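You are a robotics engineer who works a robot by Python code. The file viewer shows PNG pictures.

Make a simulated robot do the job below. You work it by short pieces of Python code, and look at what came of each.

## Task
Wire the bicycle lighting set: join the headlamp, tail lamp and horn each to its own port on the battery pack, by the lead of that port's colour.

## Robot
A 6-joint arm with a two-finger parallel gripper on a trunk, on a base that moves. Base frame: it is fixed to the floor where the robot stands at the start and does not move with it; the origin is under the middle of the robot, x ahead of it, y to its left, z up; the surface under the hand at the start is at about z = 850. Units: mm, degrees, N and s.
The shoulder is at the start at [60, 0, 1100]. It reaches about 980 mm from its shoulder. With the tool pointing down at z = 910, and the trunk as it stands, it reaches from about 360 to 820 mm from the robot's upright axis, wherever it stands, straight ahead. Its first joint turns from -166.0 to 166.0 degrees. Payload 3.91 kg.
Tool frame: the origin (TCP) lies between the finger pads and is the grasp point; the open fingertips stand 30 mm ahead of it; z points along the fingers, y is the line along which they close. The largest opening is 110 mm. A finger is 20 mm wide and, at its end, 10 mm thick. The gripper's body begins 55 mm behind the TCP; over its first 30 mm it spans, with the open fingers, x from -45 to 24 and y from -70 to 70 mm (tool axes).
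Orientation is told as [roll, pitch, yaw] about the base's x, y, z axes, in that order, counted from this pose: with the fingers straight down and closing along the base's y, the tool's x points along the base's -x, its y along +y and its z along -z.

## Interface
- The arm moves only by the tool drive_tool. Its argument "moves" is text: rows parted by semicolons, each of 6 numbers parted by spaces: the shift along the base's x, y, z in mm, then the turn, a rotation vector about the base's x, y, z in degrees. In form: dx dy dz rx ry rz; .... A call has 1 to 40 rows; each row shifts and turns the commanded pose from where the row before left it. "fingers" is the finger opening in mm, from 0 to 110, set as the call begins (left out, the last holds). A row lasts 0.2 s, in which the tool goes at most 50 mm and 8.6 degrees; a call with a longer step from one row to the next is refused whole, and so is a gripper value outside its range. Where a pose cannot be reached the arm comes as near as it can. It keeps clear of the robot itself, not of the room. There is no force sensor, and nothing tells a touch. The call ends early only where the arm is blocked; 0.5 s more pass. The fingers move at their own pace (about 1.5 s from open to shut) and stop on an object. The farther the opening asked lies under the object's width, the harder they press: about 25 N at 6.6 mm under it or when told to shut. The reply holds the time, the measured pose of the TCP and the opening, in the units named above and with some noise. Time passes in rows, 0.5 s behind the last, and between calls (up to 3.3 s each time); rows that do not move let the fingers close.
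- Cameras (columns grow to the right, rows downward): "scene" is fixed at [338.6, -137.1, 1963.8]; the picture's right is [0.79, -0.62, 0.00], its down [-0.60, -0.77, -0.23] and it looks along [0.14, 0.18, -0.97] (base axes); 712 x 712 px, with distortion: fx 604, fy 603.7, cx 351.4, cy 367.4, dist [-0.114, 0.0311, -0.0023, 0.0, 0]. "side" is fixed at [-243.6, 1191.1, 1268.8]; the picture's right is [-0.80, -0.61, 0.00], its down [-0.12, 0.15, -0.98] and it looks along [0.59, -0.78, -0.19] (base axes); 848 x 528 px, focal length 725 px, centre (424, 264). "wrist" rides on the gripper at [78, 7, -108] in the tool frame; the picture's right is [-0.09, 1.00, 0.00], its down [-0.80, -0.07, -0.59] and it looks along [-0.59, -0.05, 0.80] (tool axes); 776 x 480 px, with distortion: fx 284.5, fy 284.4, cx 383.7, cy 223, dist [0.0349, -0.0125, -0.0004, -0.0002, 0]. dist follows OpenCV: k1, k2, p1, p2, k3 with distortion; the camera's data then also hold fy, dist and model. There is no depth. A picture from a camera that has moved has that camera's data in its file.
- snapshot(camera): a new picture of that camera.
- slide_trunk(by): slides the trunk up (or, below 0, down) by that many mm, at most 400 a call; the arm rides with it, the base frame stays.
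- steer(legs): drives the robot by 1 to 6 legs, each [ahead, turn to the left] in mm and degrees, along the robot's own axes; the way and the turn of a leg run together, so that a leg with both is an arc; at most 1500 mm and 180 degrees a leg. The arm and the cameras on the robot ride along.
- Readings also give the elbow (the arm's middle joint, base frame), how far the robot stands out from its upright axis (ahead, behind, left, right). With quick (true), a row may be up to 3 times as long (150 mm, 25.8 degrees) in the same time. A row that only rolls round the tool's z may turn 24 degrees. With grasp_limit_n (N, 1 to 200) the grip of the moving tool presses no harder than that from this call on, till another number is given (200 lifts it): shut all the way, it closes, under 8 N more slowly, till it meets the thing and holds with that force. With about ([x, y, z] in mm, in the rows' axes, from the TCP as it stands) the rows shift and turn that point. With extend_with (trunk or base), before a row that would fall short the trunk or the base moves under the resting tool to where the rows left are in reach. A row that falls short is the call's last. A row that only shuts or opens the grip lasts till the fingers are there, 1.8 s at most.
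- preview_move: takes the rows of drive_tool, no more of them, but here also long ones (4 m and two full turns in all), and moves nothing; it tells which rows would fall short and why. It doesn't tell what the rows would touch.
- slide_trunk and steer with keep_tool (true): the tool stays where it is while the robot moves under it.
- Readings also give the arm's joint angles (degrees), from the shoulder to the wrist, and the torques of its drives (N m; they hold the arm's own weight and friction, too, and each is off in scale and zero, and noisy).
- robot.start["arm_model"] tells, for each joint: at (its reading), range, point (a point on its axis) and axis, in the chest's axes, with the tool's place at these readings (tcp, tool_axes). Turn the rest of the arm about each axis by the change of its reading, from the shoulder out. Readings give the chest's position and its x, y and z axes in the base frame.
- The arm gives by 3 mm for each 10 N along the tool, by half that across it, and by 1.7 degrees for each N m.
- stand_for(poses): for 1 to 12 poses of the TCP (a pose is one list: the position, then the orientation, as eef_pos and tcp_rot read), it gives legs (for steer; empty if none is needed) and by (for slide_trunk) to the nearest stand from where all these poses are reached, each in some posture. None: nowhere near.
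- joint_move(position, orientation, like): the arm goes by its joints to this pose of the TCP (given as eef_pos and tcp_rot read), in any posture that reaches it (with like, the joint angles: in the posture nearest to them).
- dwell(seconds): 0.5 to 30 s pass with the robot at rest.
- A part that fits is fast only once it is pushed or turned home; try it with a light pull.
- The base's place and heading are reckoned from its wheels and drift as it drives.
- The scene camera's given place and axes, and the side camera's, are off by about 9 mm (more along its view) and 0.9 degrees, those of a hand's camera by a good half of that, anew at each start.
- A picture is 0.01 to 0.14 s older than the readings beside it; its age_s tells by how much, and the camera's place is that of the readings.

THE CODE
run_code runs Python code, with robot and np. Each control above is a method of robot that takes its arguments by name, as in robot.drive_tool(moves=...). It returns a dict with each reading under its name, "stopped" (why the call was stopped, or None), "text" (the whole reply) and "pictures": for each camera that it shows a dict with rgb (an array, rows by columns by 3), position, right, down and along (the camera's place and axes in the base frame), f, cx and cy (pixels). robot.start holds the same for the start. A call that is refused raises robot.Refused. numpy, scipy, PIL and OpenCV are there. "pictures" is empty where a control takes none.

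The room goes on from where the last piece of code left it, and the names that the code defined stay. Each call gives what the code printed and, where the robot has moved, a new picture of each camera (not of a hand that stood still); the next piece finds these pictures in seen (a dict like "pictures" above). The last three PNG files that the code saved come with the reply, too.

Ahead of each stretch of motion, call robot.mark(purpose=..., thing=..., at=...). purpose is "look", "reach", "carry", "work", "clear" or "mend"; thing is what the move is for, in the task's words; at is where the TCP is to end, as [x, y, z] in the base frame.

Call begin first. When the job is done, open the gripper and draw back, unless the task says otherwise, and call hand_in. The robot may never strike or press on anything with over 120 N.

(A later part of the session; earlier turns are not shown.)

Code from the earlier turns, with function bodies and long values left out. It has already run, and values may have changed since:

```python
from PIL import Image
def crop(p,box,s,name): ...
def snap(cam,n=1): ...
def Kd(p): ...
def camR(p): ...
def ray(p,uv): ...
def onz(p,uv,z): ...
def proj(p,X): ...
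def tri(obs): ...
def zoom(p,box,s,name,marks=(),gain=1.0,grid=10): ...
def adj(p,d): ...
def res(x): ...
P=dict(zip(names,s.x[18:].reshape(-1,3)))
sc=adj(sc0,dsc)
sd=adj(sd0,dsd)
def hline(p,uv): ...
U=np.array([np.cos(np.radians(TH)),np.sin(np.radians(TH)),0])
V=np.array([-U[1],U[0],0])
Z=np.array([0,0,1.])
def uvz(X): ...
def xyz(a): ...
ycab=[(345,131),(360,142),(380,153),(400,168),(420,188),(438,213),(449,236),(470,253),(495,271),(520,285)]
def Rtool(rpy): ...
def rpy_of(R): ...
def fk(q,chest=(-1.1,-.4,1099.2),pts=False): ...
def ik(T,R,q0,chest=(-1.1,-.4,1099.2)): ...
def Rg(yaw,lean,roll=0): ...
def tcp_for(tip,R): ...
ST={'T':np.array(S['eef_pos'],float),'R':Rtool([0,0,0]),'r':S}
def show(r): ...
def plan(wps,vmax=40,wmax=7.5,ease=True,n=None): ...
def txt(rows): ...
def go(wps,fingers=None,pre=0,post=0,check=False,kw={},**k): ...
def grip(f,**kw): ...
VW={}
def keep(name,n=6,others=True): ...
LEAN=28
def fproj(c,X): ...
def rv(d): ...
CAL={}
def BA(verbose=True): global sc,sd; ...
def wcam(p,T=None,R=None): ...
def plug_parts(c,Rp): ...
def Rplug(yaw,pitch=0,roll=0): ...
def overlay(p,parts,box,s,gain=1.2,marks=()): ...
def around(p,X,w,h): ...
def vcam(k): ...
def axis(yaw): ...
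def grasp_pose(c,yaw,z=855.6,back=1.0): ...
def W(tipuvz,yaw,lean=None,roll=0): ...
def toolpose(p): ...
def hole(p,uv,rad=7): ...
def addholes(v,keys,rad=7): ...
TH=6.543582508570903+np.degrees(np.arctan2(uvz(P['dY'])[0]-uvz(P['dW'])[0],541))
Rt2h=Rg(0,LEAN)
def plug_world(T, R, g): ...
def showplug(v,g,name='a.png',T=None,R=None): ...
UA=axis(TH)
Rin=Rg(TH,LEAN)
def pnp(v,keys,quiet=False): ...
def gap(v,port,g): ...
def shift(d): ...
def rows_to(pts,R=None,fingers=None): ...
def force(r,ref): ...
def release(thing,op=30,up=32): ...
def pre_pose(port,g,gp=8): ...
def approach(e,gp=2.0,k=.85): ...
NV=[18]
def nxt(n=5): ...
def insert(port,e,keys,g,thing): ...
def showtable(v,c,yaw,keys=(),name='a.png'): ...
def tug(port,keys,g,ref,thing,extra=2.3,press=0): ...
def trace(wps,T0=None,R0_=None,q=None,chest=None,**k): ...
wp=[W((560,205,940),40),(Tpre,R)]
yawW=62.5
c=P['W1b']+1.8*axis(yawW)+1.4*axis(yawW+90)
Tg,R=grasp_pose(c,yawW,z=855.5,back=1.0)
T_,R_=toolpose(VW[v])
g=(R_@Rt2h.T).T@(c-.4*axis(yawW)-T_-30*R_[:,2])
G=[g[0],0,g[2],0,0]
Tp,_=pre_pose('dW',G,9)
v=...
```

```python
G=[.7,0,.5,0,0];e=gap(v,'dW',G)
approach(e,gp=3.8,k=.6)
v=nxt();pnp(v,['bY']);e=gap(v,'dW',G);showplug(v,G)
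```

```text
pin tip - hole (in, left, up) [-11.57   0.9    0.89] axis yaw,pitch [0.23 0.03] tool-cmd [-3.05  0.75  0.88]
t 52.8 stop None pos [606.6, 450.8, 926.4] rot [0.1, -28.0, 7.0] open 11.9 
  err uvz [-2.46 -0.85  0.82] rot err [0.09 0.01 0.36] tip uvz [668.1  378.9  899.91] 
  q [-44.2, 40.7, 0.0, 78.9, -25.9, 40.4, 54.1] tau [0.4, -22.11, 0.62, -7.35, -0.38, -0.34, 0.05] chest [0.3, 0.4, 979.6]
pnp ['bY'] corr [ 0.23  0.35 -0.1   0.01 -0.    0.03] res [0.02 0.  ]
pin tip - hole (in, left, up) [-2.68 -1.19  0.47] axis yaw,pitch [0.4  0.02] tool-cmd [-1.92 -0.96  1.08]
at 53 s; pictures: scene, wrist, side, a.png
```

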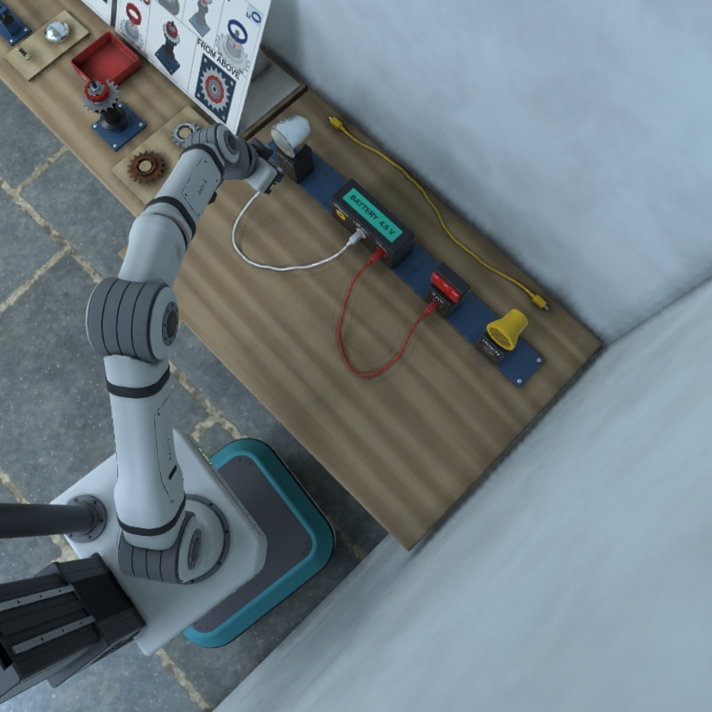

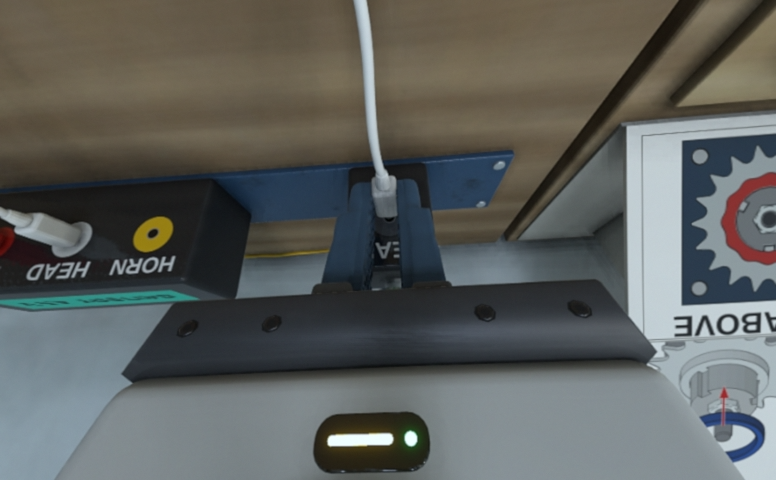

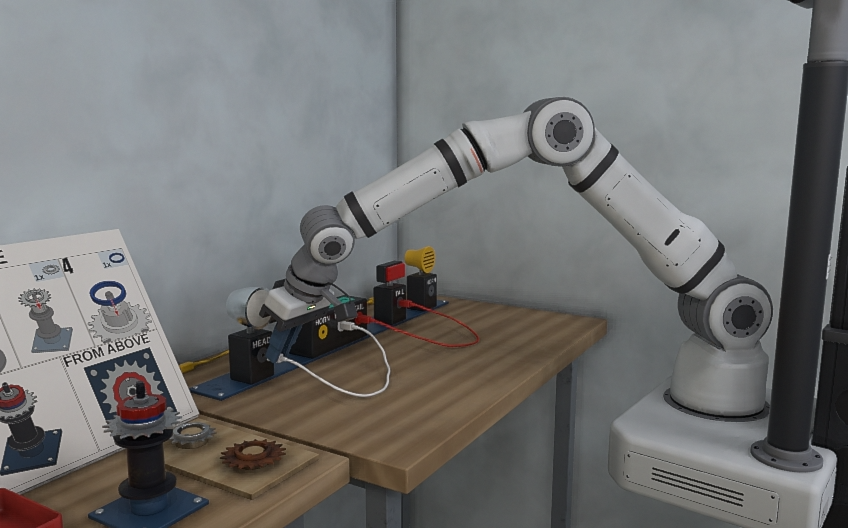

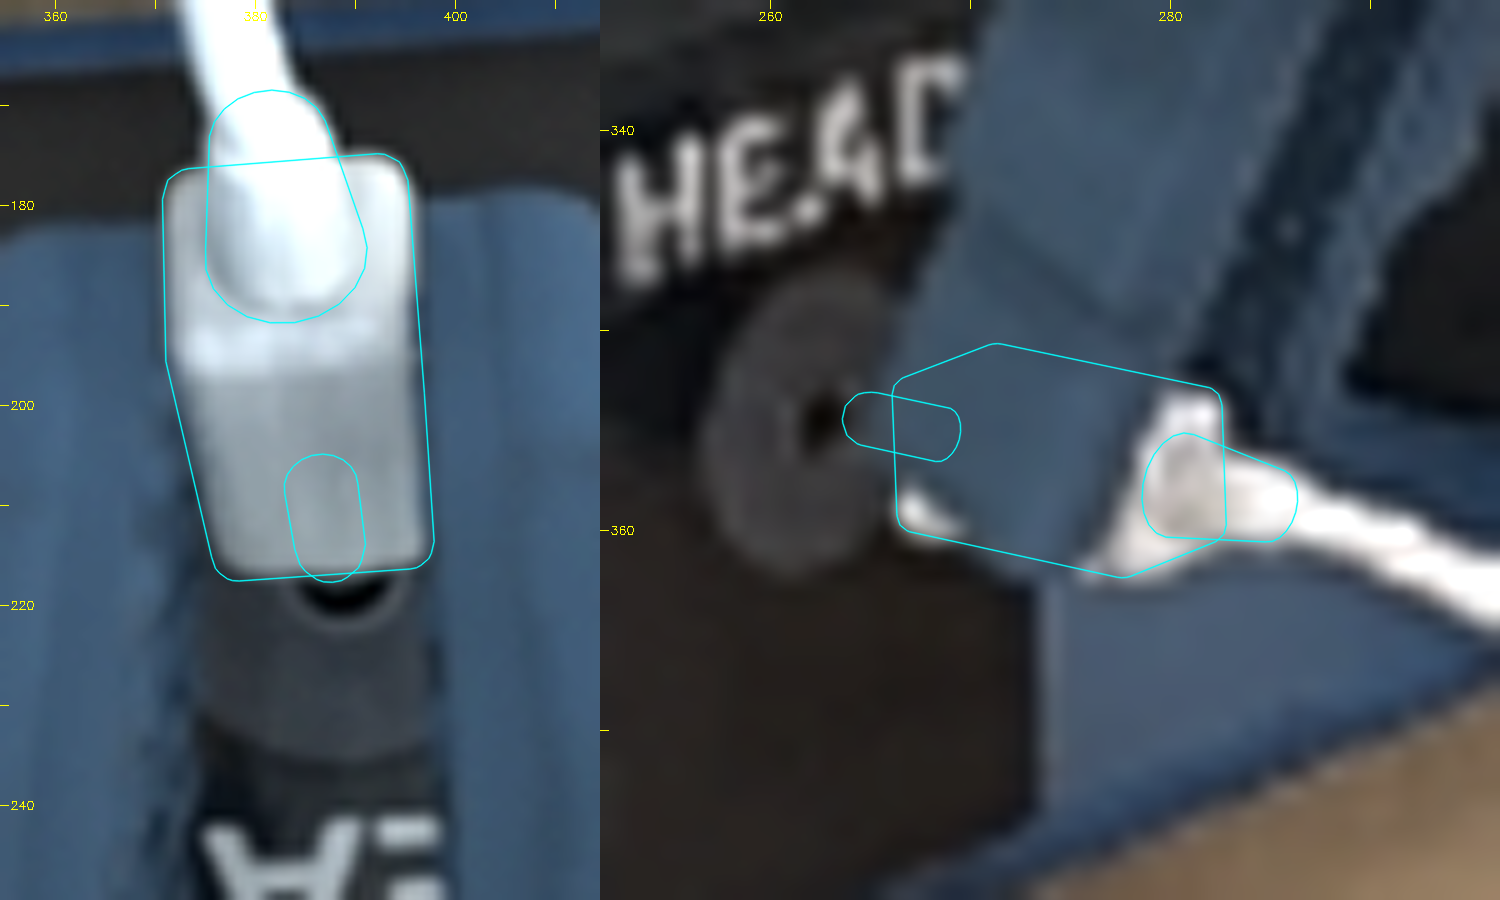

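```python
e_=np.array([-3.0,-.7,.3])
e3,ref=insert('dW',e_,['bY'],G,'push the white plug into the headlamp')
```

```text
t 54.0 stop None pos [615.4, 453.0, 927.2] rot [-0.1, -27.5, 6.9] open 11.9 
  err uvz [-2.97 -0.25  1.98] rot err [-0.15  0.49  0.17] tip uvz [676.87 379.95 900.59] 
  q [-43.8, 42.2, 0.0, 76.3, -24.9, 41.9, 52.8] tau [1.77, -22.78, 0.47, -10.48, -0.89, -2.09, -0.12] chest [0.2, 0.2, 980.4]
pin tip - hole (in, left, up) [ 5.03 -0.64  0.27] axis yaw,pitch [ 0.14 -0.42] tool-cmd [-3.51 -0.69  1.53]
force by the tool (in, left, up) [ 8.68  3.62 -0.45]
t 55.0 stop None pos [620.2, 453.7, 926.2] rot [-0.4, -27.0, 6.6] open 11.7 
  err uvz [-8.92 -0.13  0.98] rot err [-0.47  0.95 -0.27] tip uvz [681.48 379.87 899.47] 
  q [-43.4, 43.2, 0.0, 74.3, -23.8, 43.2, 51.6] tau [5.65, -23.73, 0.44, -14.05, -2.42, -3.94, -0.04] chest [-1.6, -1.2, 979.5]
pin tip - hole (in, left, up) [10.53 -0.66 -0.16] axis yaw,pitch [-0.2  -0.93] tool-cmd [-8.58 -0.42  1.43]
force by the tool (in, left, up) [21.3   4.39  0.15]
at 55 s; pictures: scene, wrist, side, a.png
```

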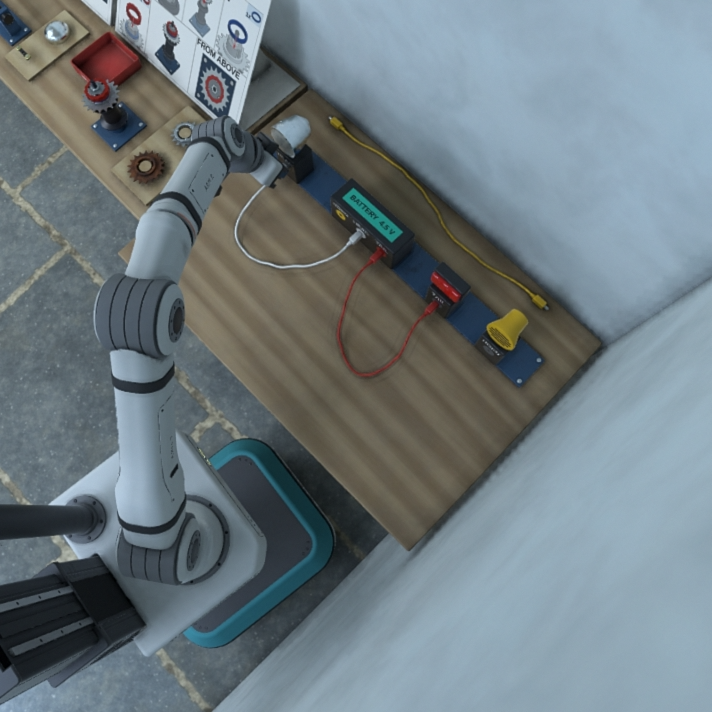

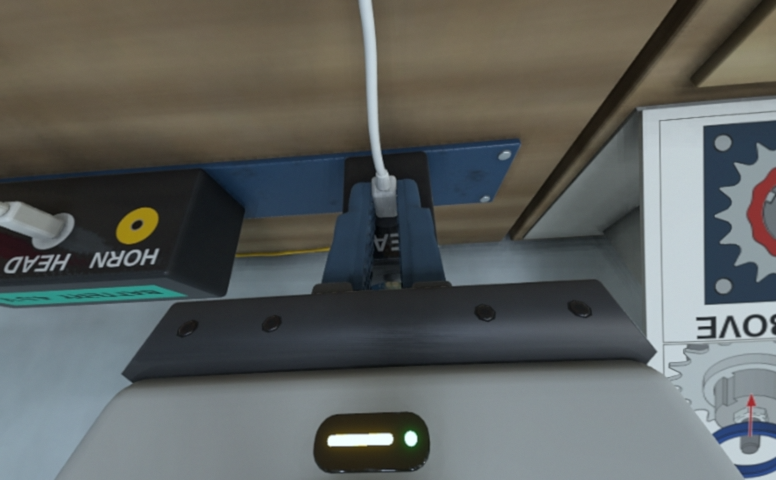

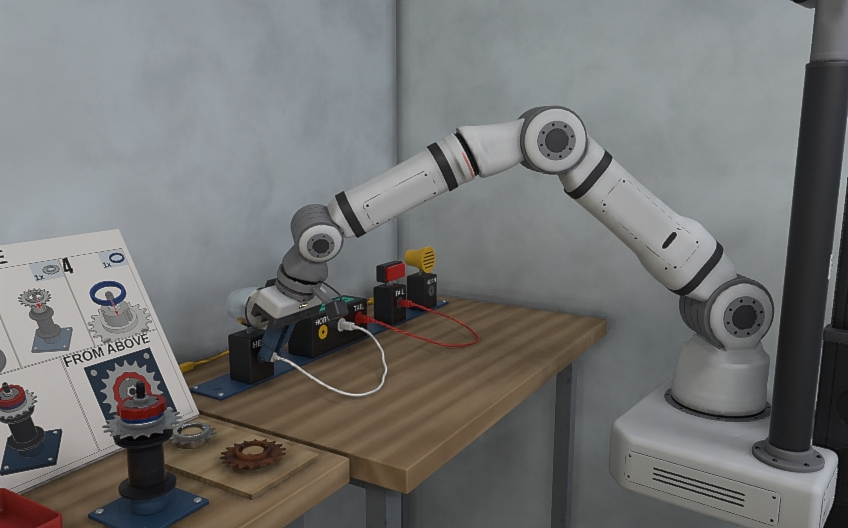

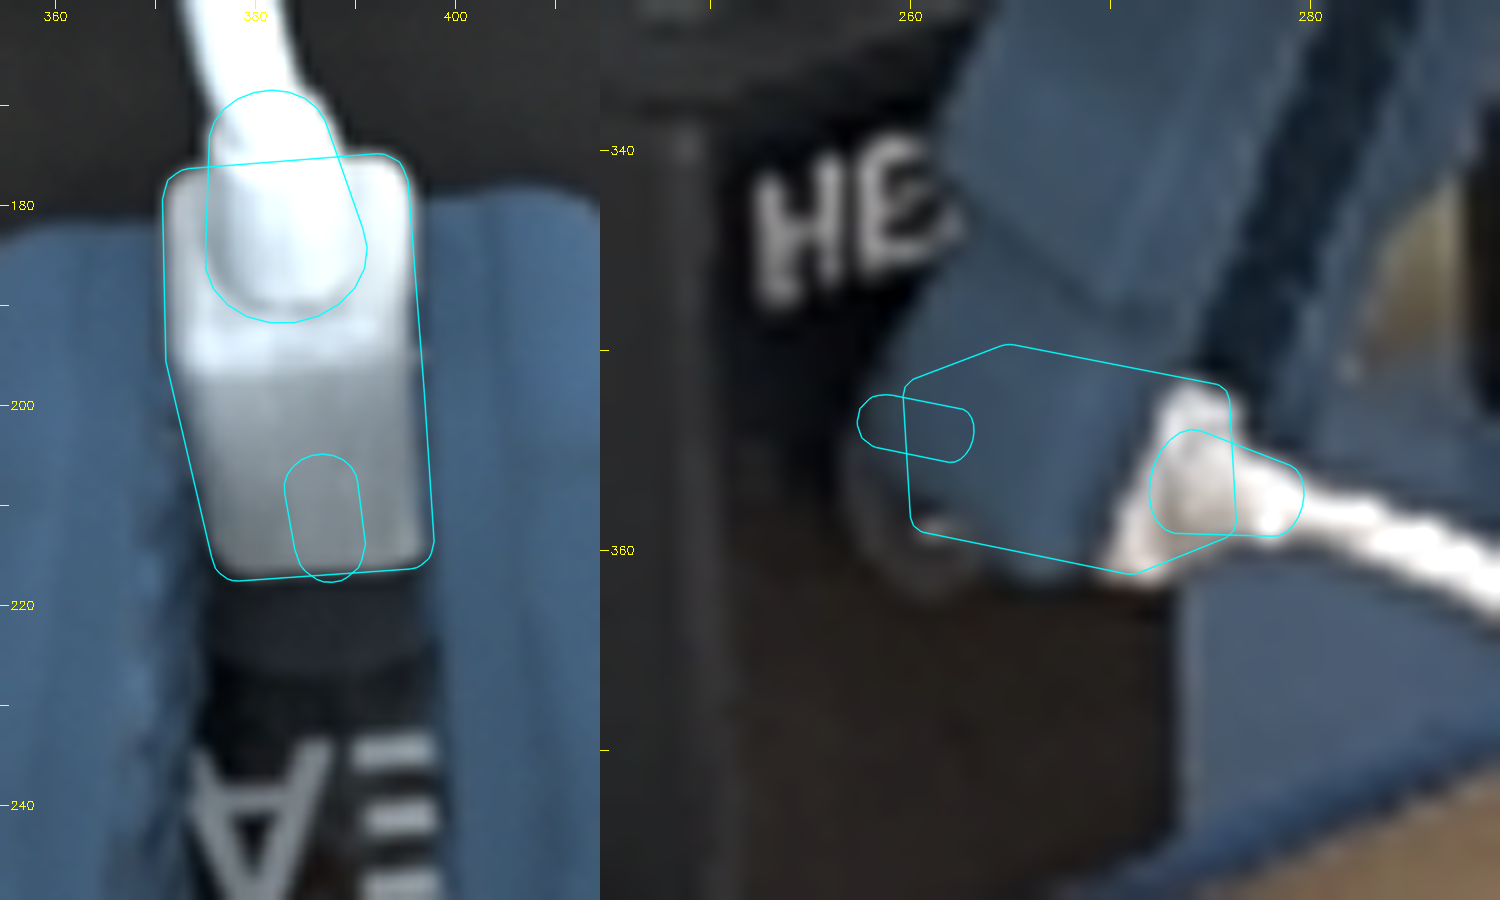

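```python
e=tug('dW',['bY'],G,ref,'try the white plug with a light pull',extra=1.2)
v=str(NV[0]);showplug(v,G)
zoom(VW['21'],(60,140,330,420),4,'b.png',gain=1.8)
zoom(VW['27'],(500,120,776,400),4,'c.png',gain=1.8)
```

```text
t 55.6 stop None pos [620.1, 453.5, 926.3] rot [0.0, -28.3, 6.7] open 11.7 
  err uvz [ 0.74 -0.29  1.08] rot err [ 0.03 -0.3   0.01] tip uvz [681.96 379.92 899.89] 
  q [-43.7, 42.3, 0.0, 76.3, -25.7, 41.1, 53.5] tau [-1.17, -21.49, 0.59, -6.24, 0.24, 0.01, -0.02] chest [1.7, 0.7, 979.0]
pin tip - hole (in, left, up) [10.23 -0.54  0.08] axis yaw,pitch [0.02 0.38] tool-cmd [ 0.31 -0.59  0.82]
force by the tool (in, left, up) [-3.59  0.76 -0.96]
at 56 s; pictures: scene, wrist, side, a.png, b.png, c.png
```

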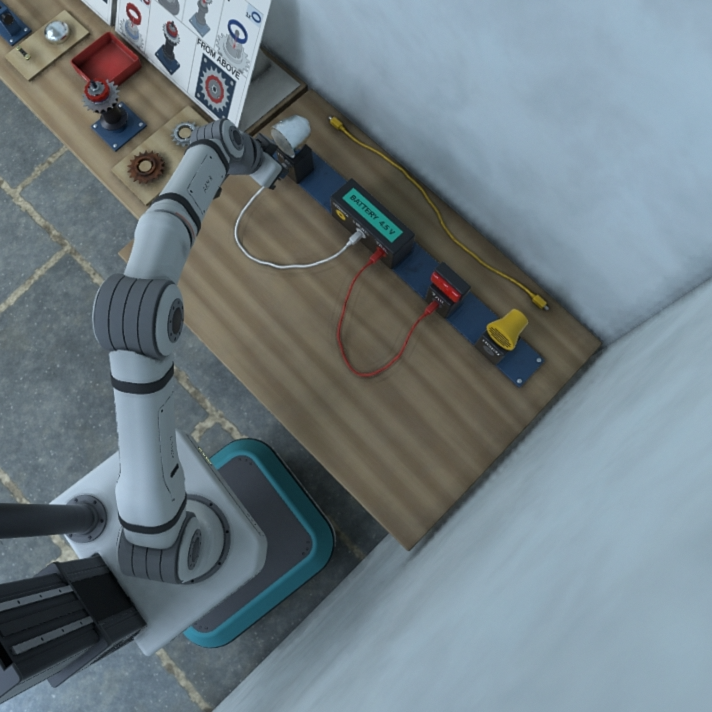

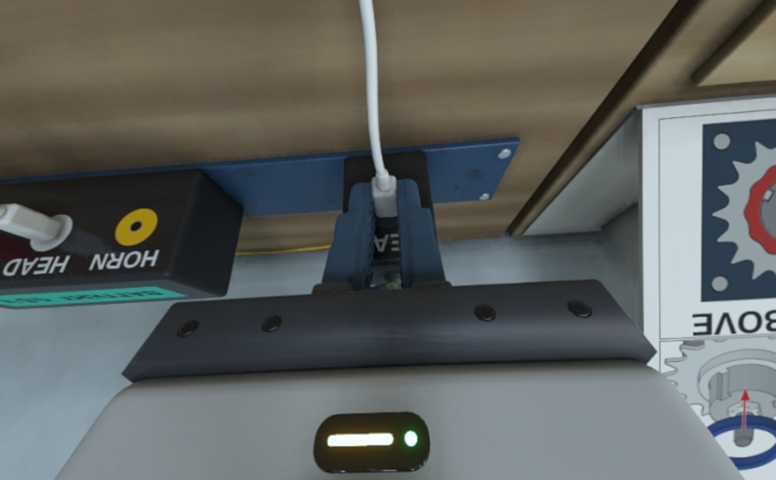

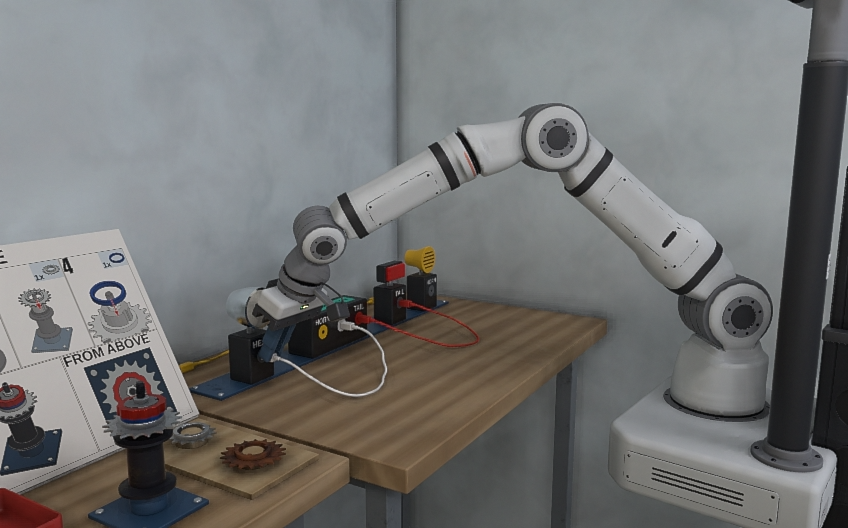

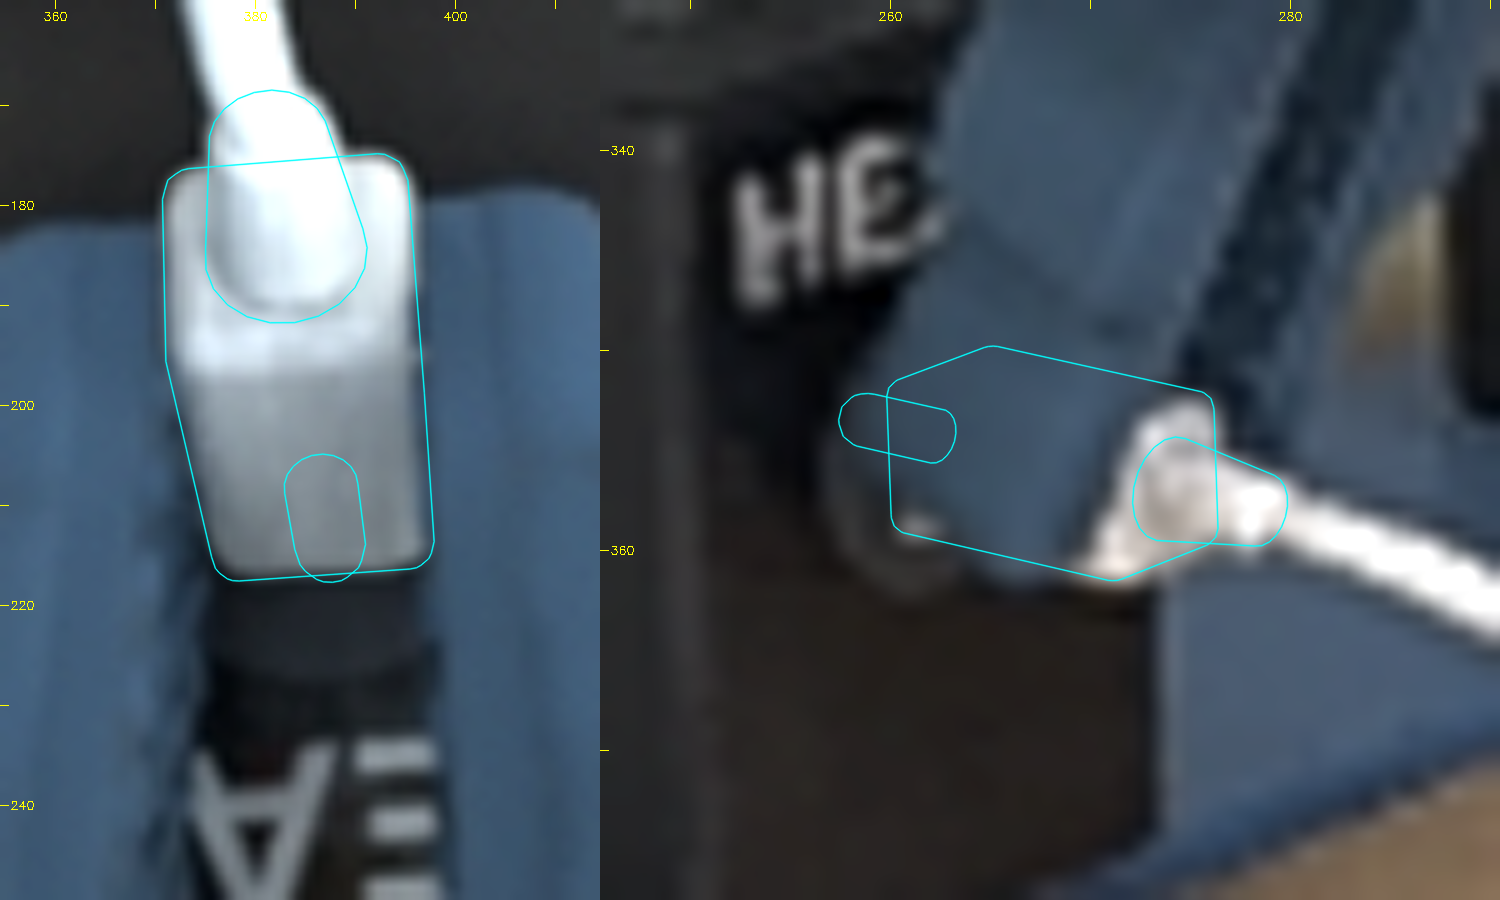

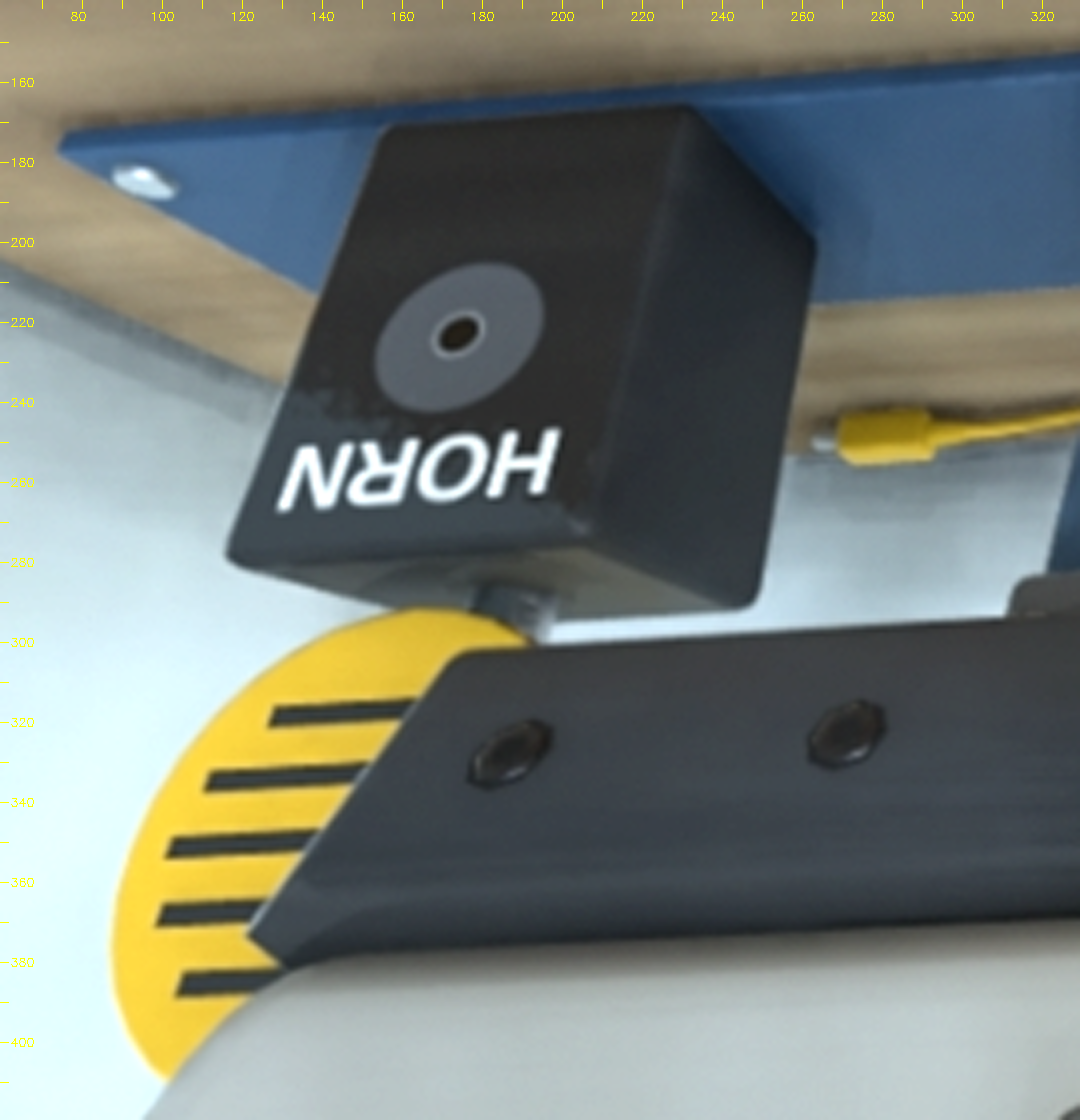

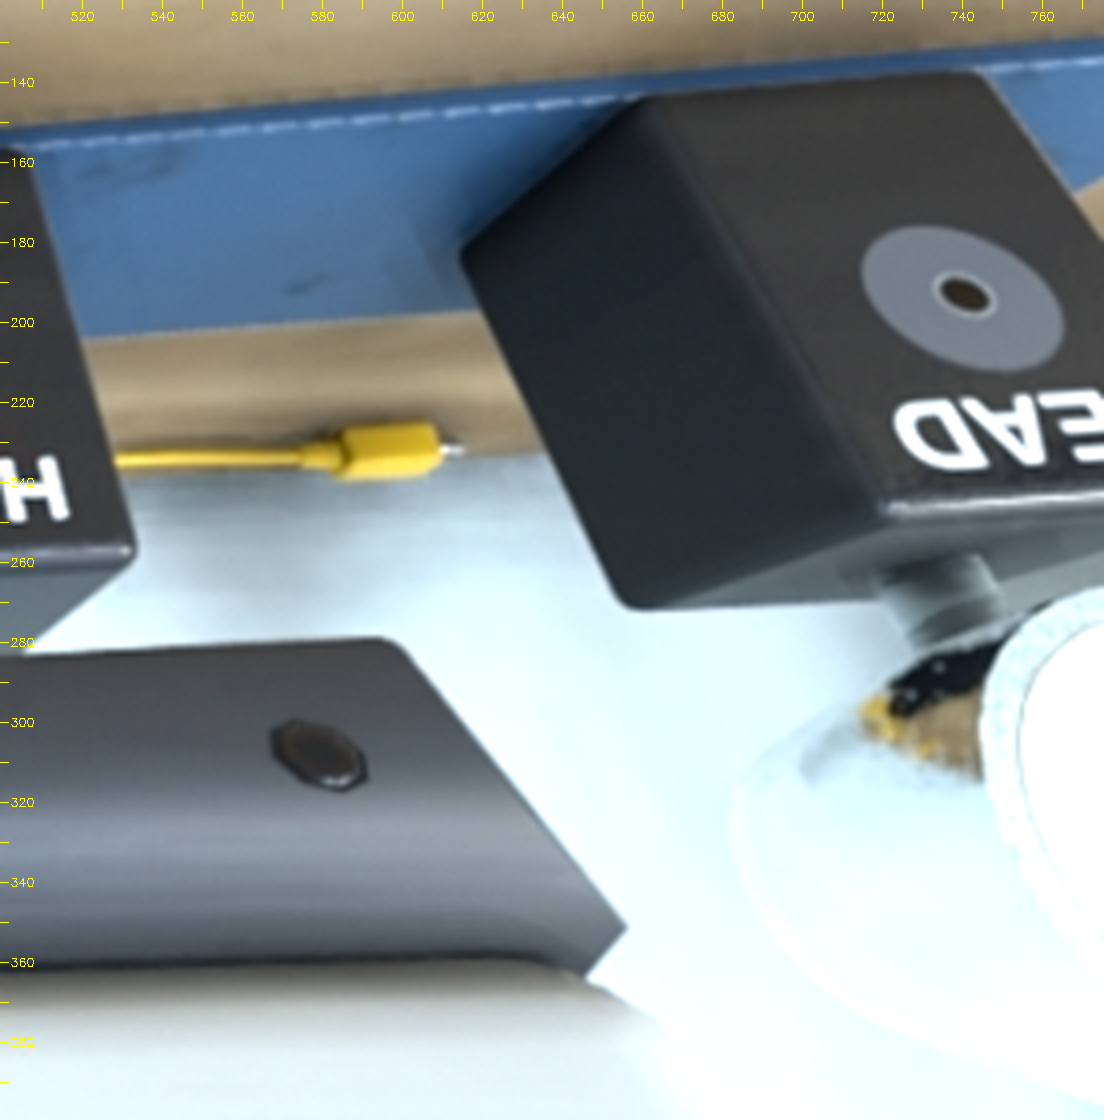

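```python
def cam_of(v):
    p=VW[v]
    return wcam(p,*(CAL['tp'][v] if v in CAL['tp'] else p['pnp'] if 'pnp' in p else toolpose(p)))
def onplane(c,uv,n,d):
    o,r=ray(c,uv);return o+r*(d-o@n)/(r@n)
ct=wcam(VW['5'],np.zeros(3),np.eye(3))
for uv in [(174,303),(598,279),(122,374),(656,351),(130,381),(646,363)]: print(uv,onplane(ct,uv,np.array([1.,0,0]),23))
c21=cam_of('21');c27=cam_of('27');c5=cam_of('5');c17=cam_of('17')
print('horn box: front bottom',[uvz(onz(c21,u,854.5)) for u in [(155,171.5),(232,165.5),(263.5,200)]],'top',uvz(onplane(c21,(116,279),U,696.5)),uvz(onplane(c21,(249,290),V,-136)))
print('head box',[uvz(onz(c27,u,854.5)) for u in [(661,143.5),(744,137.5),(614.5,184)]],uvz(onplane(c27,(655,271),V,355)))
print('rail back',[uvz(onz(c21,u,854.5)) for u in [(265,215),(330,211)]],uvz(onz(c27,(570,200.5),854.5)))
print('battery',[uvz(onz(c17,u,854.5)) for u in [(553,160),(526,188)]],uvz(onplane(c17,(545,282),V,87)),uvz(onz(c5,(572,168.5),854.5)))
print('Y2',*[(uvz(a),b) for a,b in [tri([(sc,(538.9,301.4)),(c21,(281,248.5))])]])
print('Y1',*[(uvz(a),b) for a,b in [tri([(sc,(335.4,122.6)),(c27,(596.5,232.5))])]])
print('table back',[uvz(onz(sc,u,850.4)) for u in [(601.3,342.5),(309,88)]],uvz(onz(c27,(620,233.5),850.4)),uvz(onz(c21,(258,253.5),850.4)))
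for ua in [(610,342.5),(660,311.5),(705,280.5)]:
    o1,v1=hline(sc,ua);o2,v2=hline(sd,(397,140))
    t=np.linalg.solve(np.c_[v1,-v2],o2-o1);print('corner',uvz([*(o1+t[0]*v1),0]))
ycabw=np.array([uvz(onz(sc,u,853)) for u in ycab]);print(ycabw)
def box(lo,hi): return np.array([xyz([a,b,c]) for a in(lo[0],hi[0]) for b in(lo[1],hi[1]) for c in(lo[2],hi[2])])
def cyl(u0,r0,u1,r1,v,z):
    an=np.arange(0,6.28,.2);return np.array([xyz([u,v+r*np.cos(a),z+r*np.sin(a)]) for u,r in((u0,r0),(u1,r1)) for a in an])
SCN=[box((696,-186,854),(746,-136,932)),box((696,-55,854),(746,-5,932)),box((695,88,854),(757,252,934)),box((695,355,854),(745,405,932)),
 cyl(700,29,730,18,-161,970),cyl(730,18,765,16,-161,970),cyl(697,32,735,28,380,976),cyl(735,28,760,17,380,976),box((702,-60,944),(732,0,980))]
A=[overlay(sc,SCN,(255,100,565,400),3,gain=1.4)];Image.fromarray(A[0]).save('a.png')
Image.fromarray(overlay(sd,SCN,(215,235,455,395),6,gain=1.4)).save('b.png')
Image.fromarray(overlay(c5,SCN,(0,120,776,440),2,gain=1.5)).save('c.png')
```

```text
(174, 303) [ 23.   -54.28 -56.69]
(598, 279) [ 23.    54.92 -56.5 ]
(122, 374) [ 23.   -54.13 -75.25]
(656, 351) [ 23.    54.87 -75.03]
(130, 381) [ 23.   -51.16 -76.82]
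(646, 363) [ 23.    51.5  -77.27]
horn box: front bottom [array([ 702.26, -192.42,  854.5 ]), array([ 701.86, -137.04,  854.5 ]), array([ 749.5 , -137.01,  854.5 ])] top [ 696.5  -184.99  933.38] [ 748.96 -136.    931.07]
head box [array([700.81, 359.47, 854.5 ]), array([701.38, 413.54, 854.5 ]), array([751.19, 360.4 , 854.5 ])] [744.67 355.   931.93]
rail back [array([ 775.77, -147.85,  854.5 ]), array([776.75, -86.67, 854.5 ])] [775.54 336.44 854.5 ]
battery [array([702.44,  90.03, 854.5 ]), array([738.24,  84.35, 854.5 ])] [757.36  87.   928.6 ] [701.89 257.28 854.5 ]
Y2 (array([ 857.3 , -165.59,  856.23]), [0.2, 0.2])
Y1 (array([854.86, 403.1 , 857.03]), [0.6, 0.6])
table back [array([ 885.35, -308.86,  850.4 ]), array([879.83, 510.41, 850.4 ])] [880.03 447.85 850.4 ] [ 883.39 -207.21  850.4 ]
corner [ 889.33 -319.29    0.  ]
corner [ 891.21 -322.16    0.  ]
corner [ 889.75 -319.94    0.  ]
[[ 856.85  375.32  853.  ]
 [ 860.26  333.79  853.  ]
 [ 871.18  285.47  853.  ]
 [ 875.23  231.22  853.  ]
 [ 870.91  169.92  853.  ]
 [ 855.63  105.04  853.  ]
 [ 834.     54.61  853.  ]
 [ 836.93   -0.13  853.  ]
 [ 844.14  -61.25  853.  ]
 [ 857.82 -116.15  853.  ]]
at 56 s; pictures: a.png, b.png, c.png
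```

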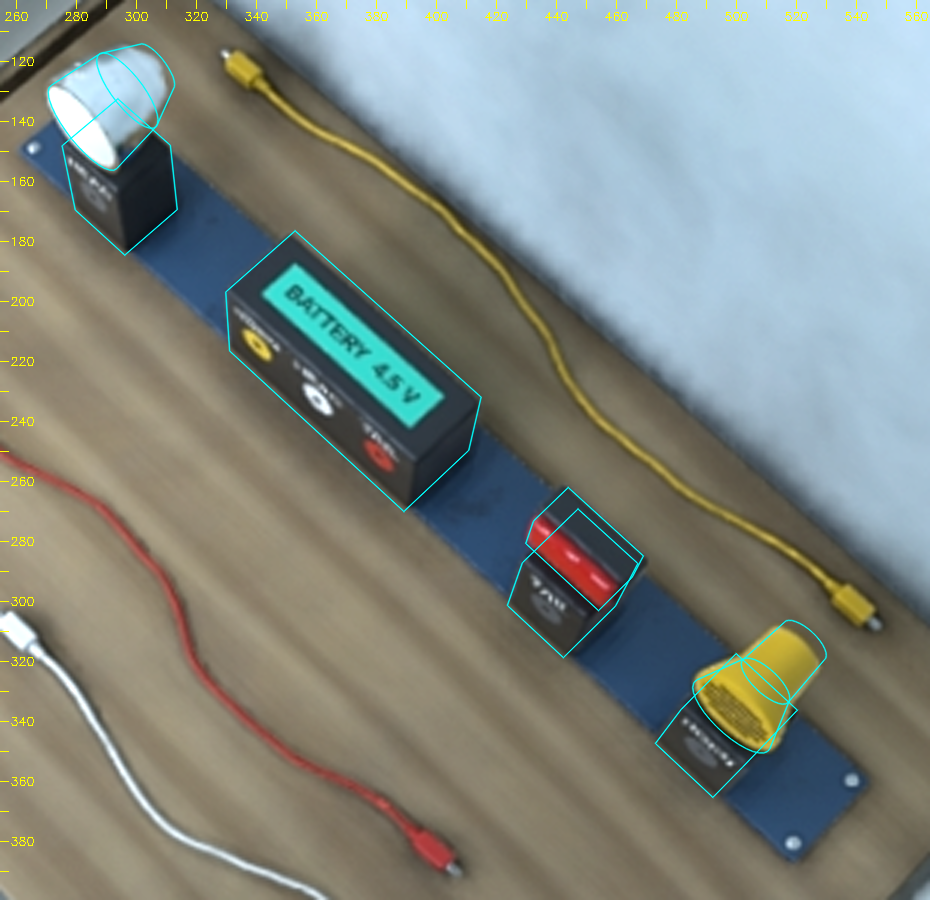

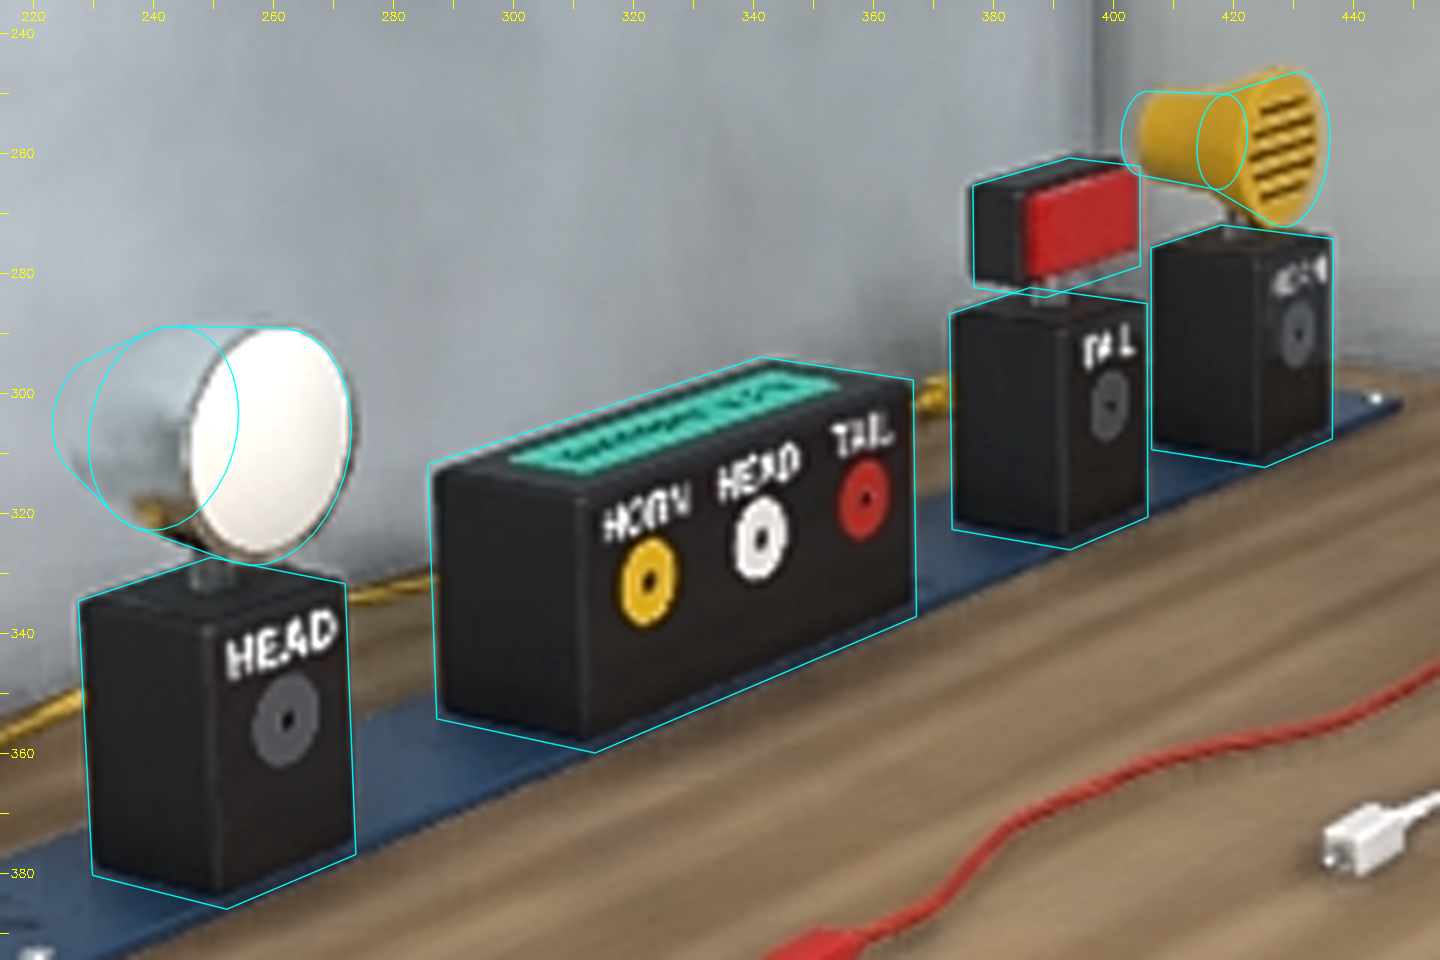

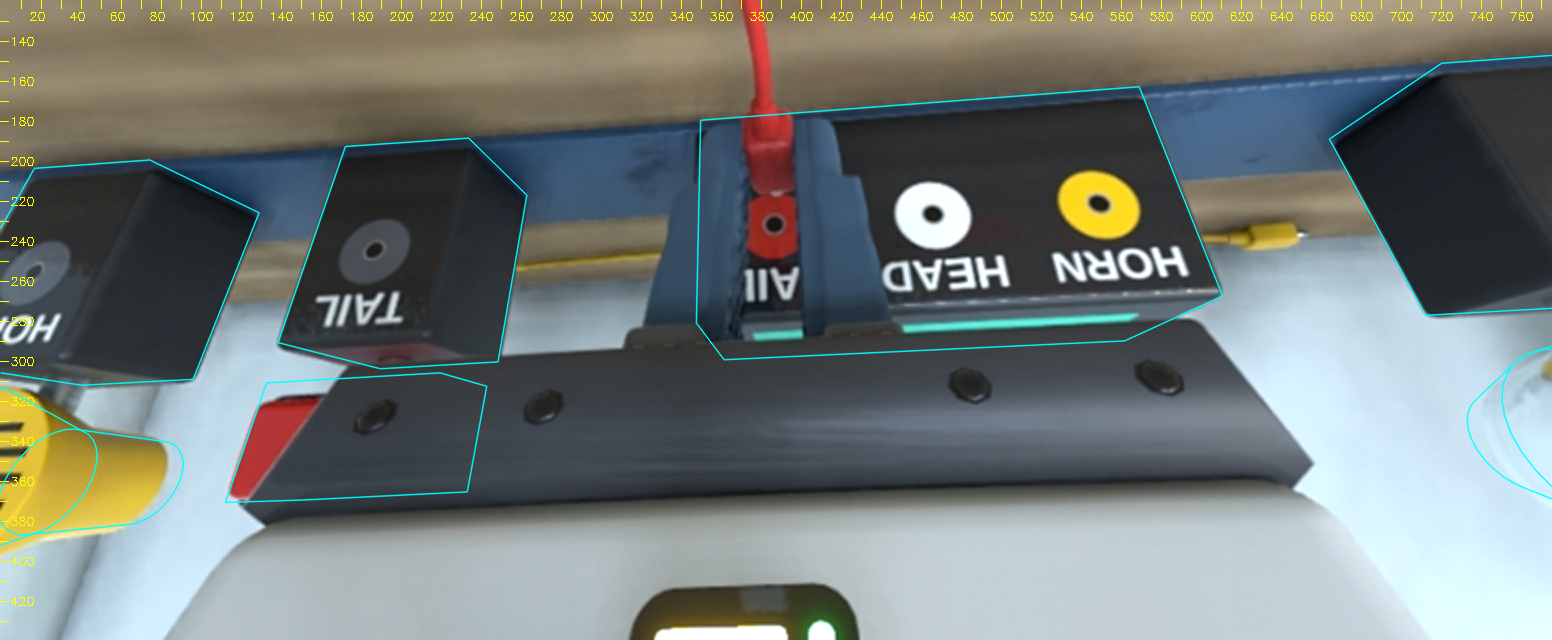

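```python
def bpts(lo,hi,st=6):
    g=[np.linspace(a,b,max(2,int((b-a)/st)+1)) for a,b in zip(lo,hi)];X=np.stack(np.meshgrid(*g),-1).reshape(-1,3)
    m=np.zeros(len(X),bool)
    for i in range(3): m|=(X[:,i]==g[i][0])|(X[:,i]==g[i][-1])
    return X[m]
def hand_pts(w):
    h=w/2;D={}
    f=np.vstack([bpts((-10,h,0),(10,h+10,30)),bpts((-11,h,-45),(11,h+15,2)),bpts((-14,h,-56),(14,h+16,-44))])
    D['fing']=np.vstack([f,f*[1,-1,1]]);D['body']=bpts((-24,-55,-108),(24,55,-55));D['prot']=bpts((-45,-24,-108),(-20,24,-72))
    D['cam']=bpts((70,-12,-138),(108,26,-98));an=np.arange(0,6.28,.3)
    D['neck']=np.array([[38*np.cos(a),38*np.sin(a),z] for a in an for z in(-110,-130,-150,-170)])
    return D
OBST={'hornbox':((696,-186,850),(746,-136,932)),'tailbox':((696,-55,850),(746,-5,932)),'batt':((695,88,850),(757,252,934)),'headbox':((695,355,850),(745,405,932)),
'horn1':((700,-191,940),(728,-131,1001)),'horn2':((728,-181,950),(761,-141,990)),'lamp':((696,347,943),(757,413,1009)),'tail':((702,-60,944),(732,0,980)),'rail':((695,-252,850),(777,472,856)),'board':((680,525,850),(890,900,1160))}
def clear(T,R,w,q=None):
    D={k:uvz(T+X@R.T) for k,X in hand_pts(w).items()};rad={k:0 for k in D}
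    if q is not None:
        pts=fk(q,ST['r']['chest position'],True)[2];D['wrist']=uvz(np.array([pts[5]]));rad['wrist']=62
        D['fore']=uvz(np.array([pts[3]+(pts[5]-pts[3])*t for t in np.linspace(0,.9,15)]));rad['fore']=50
    out=[]
    for k,X in D.items():
        out.append((float((890-(X[:,1]+320)*.0067-X[:,0]).min()-rad[k]),k,'wall'));out.append((float((X[:,1]+319).min()-rad[k]),k,'side'))
        for o,(lo,hi) in OBST.items():
            d=np.maximum(np.array(lo)-X,X-np.array(hi));dd=np.linalg.norm(np.maximum(d,0),axis=1)+np.minimum(d.max(1),0);out.append((float(dd.min()-rad[k]),k,o))
    out.sort();return ' '.join('%s/%s %.0f'%(b,c,a) for a,b,c in out[:3])
def trace(wps,T0=None,R0_=None,q=None,w=12,**k):
    sv=(ST['T'],ST['R'])
    if T0 is not None: ST['T'],ST['R']=T0,R0_
    rows,PT,PR=plan(wps,**k);ST['T'],ST['R']=sv
    q=np.array(ST['r']['joint angles']) if q is None else q
    for T,R in zip(PT,PR.as_matrix()):
        q,er=ik(T,R,q,ST['r']['chest position']);print(uvz(T+30*R[:,2]).round(),q.round()[[0,1,3,4,5,6]],er,clear(T,R,w,q))
    return q
P['Y2']=xyz([857.3,-165.6,856.9]);P['Y1']=xyz([854.9,403.1,856.9])
yawY=TH-90+15;Ry=Rg(yawY,LEAN);cy=P['Y2']-22.4*axis(yawY+90)
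Tgy,_=grasp_pose(cy,yawY,z=856,back=1.0);print(uvz(Tgy+30*Ry[:,2]))
Tprey=Tgy+20*Z-5*axis(yawY)-4*U
wpY=[W((650,310,1000),-2),W((715,110,1045),-32),W((795,-60,1015),-62),(Tgy-105*Ry[:,2]-2*U,Ry),(Tprey,Ry)]
q=trace(wpY,ST['T']-32*ST['R'][:,2],ST['R'],w=74,vmax=42)
print();qy=trace([(Tgy,Ry)],Tprey,Ry,q,w=74,vmax=12)
```

```text
[ 835.42 -170.49  856.  ]
[666. 380. 927.] [-45.  39.  78. -25.  43.  53.] 0.0 fing/headbox 23 fing/lamp 24 prot/lamp 48
[661. 369. 943.] [-44.  37.  79. -25.  45.  54.] 0.0 fing/lamp 25 fing/headbox 29 body/lamp 56
[655. 345. 972.] [-43.  33.  81. -25.  47.  55.] 0.0 fing/lamp 29 fing/headbox 53 fing/batt 72
[651. 315. 997.] [-42.  29.  83. -25.  49.  56.] 0.0 fing/lamp 30 fing/headbox 75 fing/batt 81
[ 651.  281. 1012.] [-40.  27.  84. -26.  52.  60.] 0.0 fing/lamp 35 fing/headbox 90 fing/batt 93
[ 660.  243. 1024.] [-37.  26.  84. -26.  54.  62.] 0.0 fing/lamp 64 fing/batt 95 fing/headbox 112
[ 675.  202. 1034.] [-33.  26.  82. -26.  56.  63.] 0.0 fing/batt 96 fing/lamp 100 body/lamp 124
[ 693.  161. 1041.] [-29.  27.  79. -26.  59.  64.] 0.0 fing/batt 103 fing/tail 136 fing/lamp 139
[ 711.  121. 1045.] [-26.  29.  76. -26.  61.  66.] 0.0 fing/tail 105 fing/batt 106 fing/wall 141
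[ 726.   83. 1044.] [-22.  31.  73. -27.  64.  68.] 0.0 fing/tail 81 fing/batt 105 fing/wall 122
[ 745.   44. 1040.] [-19.  34.  68. -27.  66.  70.] 0.0 fing/tail 59 fing/wall 101 fing/batt 103
[ 764.    6. 1034.] [-16.  38.  62. -27.  70.  73.] 0.0 fing/tail 49 fing/wall 80 body/wall 88
[ 782.  -30. 1025.] [-13.  43.  54. -27.  73.  75.] 0.0 fing/tail 40 fing/wall 60 body/wall 66
[ 796.  -63. 1014.] [-10.  49.  46. -27.  77.  77.] 0.0 fing/tail 36 fing/wall 45 body/wall 47
[809. -92. 990.] [ -8.  53.  42. -27.  78.  77.] 0.0 fing/horn2 27 fing/wall 31 body/wall 33
[ 819. -118.  956.] [ -6.  57.  39. -28.  77.  79.] 0.0 fing/horn2 14 fing/wall 20 body/wall 22
[ 825. -140.  923.] [ -4.  60.  39. -28.  74.  79.] 0.0 fing/horn2 10 fing/wall 14 body/wall 15
[ 829. -157.  893.] [ -3.  62.  40. -28.  71.  79.] 0.0 body/horn2 7 fing/horn2 8 fing/wall 10
[ 830. -166.  876.] [ -2.  63.  40. -28.  70.  79.] 0.0 body/horn2 5 fing/horn2 7 fing/wall 9

[ 830. -166.  876.] [ -2.  63.  40. -28.  70.  79.] 0.0 body/horn2 5 fing/horn2 7 fing/wall 9
[ 831. -167.  871.] [ -2.  63.  40. -28.  69.  79.] 0.0 body/horn2 6 fing/wall 8 fing/horn2 9
[ 834. -169.  861.] [ -2.  65.  39. -28.  69.  79.] 0.0 fing/wall 5 body/wall 6 body/horn2 8
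[ 835. -170.  856.] [ -2.  65.  38. -28.  69.  79.] 0.0 fing/wall 4 body/wall 5 body/horn2 9
at 56 s; pictures: none, as the robot has not moved
```

```python
release('white plug in the headlamp')
nxt(3)
robot.mark(purpose='reach',thing='yellow lead, first plug',at=Tgy.round(1).tolist())
wpY=[W((650,310,1000),-2),W((715,110,1045),-32),W((797,-60,1015),-62),(Tgy-115*Ry[:,2]-1*U,Ry),(Tgy-75*Ry[:,2]-1*U,Ry)]
go(wpY,fingers=74,vmax=42)
v=nxt();showtable(v,P['Y2'],-82)
p=VW[v];w=wcam(p)
m=proj(w,[xyz([884.5,vv,850.4]) for vv in(-100,-150,-200,-250,-309)]+[xyz([890,-320,zz]) for zz in(850,880,910,940)]+[xyz([761,-161,970])])
zoom(w,(130,40,650,320),3,'b.png',marks=m,gain=1.5,grid=20)
```

```text
t 57.4 stop None pos [605.1, 452.4, 953.6] rot [-0.4, -28.0, 6.8] open 30.0 
  err uvz [0.73 0.36 0.12] rot err [-0.35 -0.04 -0.07] tip uvz [666.8  380.35 927.11] 
  q [-44.6, 39.1, 0.0, 77.5, -25.0, 43.6, 53.1] tau [0.43, -21.74, 0.37, -7.67, -0.21, -0.27, -0.02] chest [1.7, 0.9, 978.9]
t 61.2 stop None pos [828.9, -30.8, 951.3] rot [-0.1, -28.0, -68.2] open 73.8 
  err uvz [-1.55 -2.16  2.59] rot err [-0.03  0.08  0.07] tip uvz [ 823.65 -138.66  924.81] 
  q [-4.5, 60.0, 0.0, 38.3, -27.6, 74.9, 78.5] tau [0.78, -26.09, 0.39, -7.35, -0.55, -0.21, 0.05] chest [1.2, 0.8, 979.0]
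plug from tip [ 33.27  26.48 -67.9 ] tool-cmd [-2.07 -3.83  2.59]
at 61 s; pictures: scene, wrist, side, a.png, b.png
```

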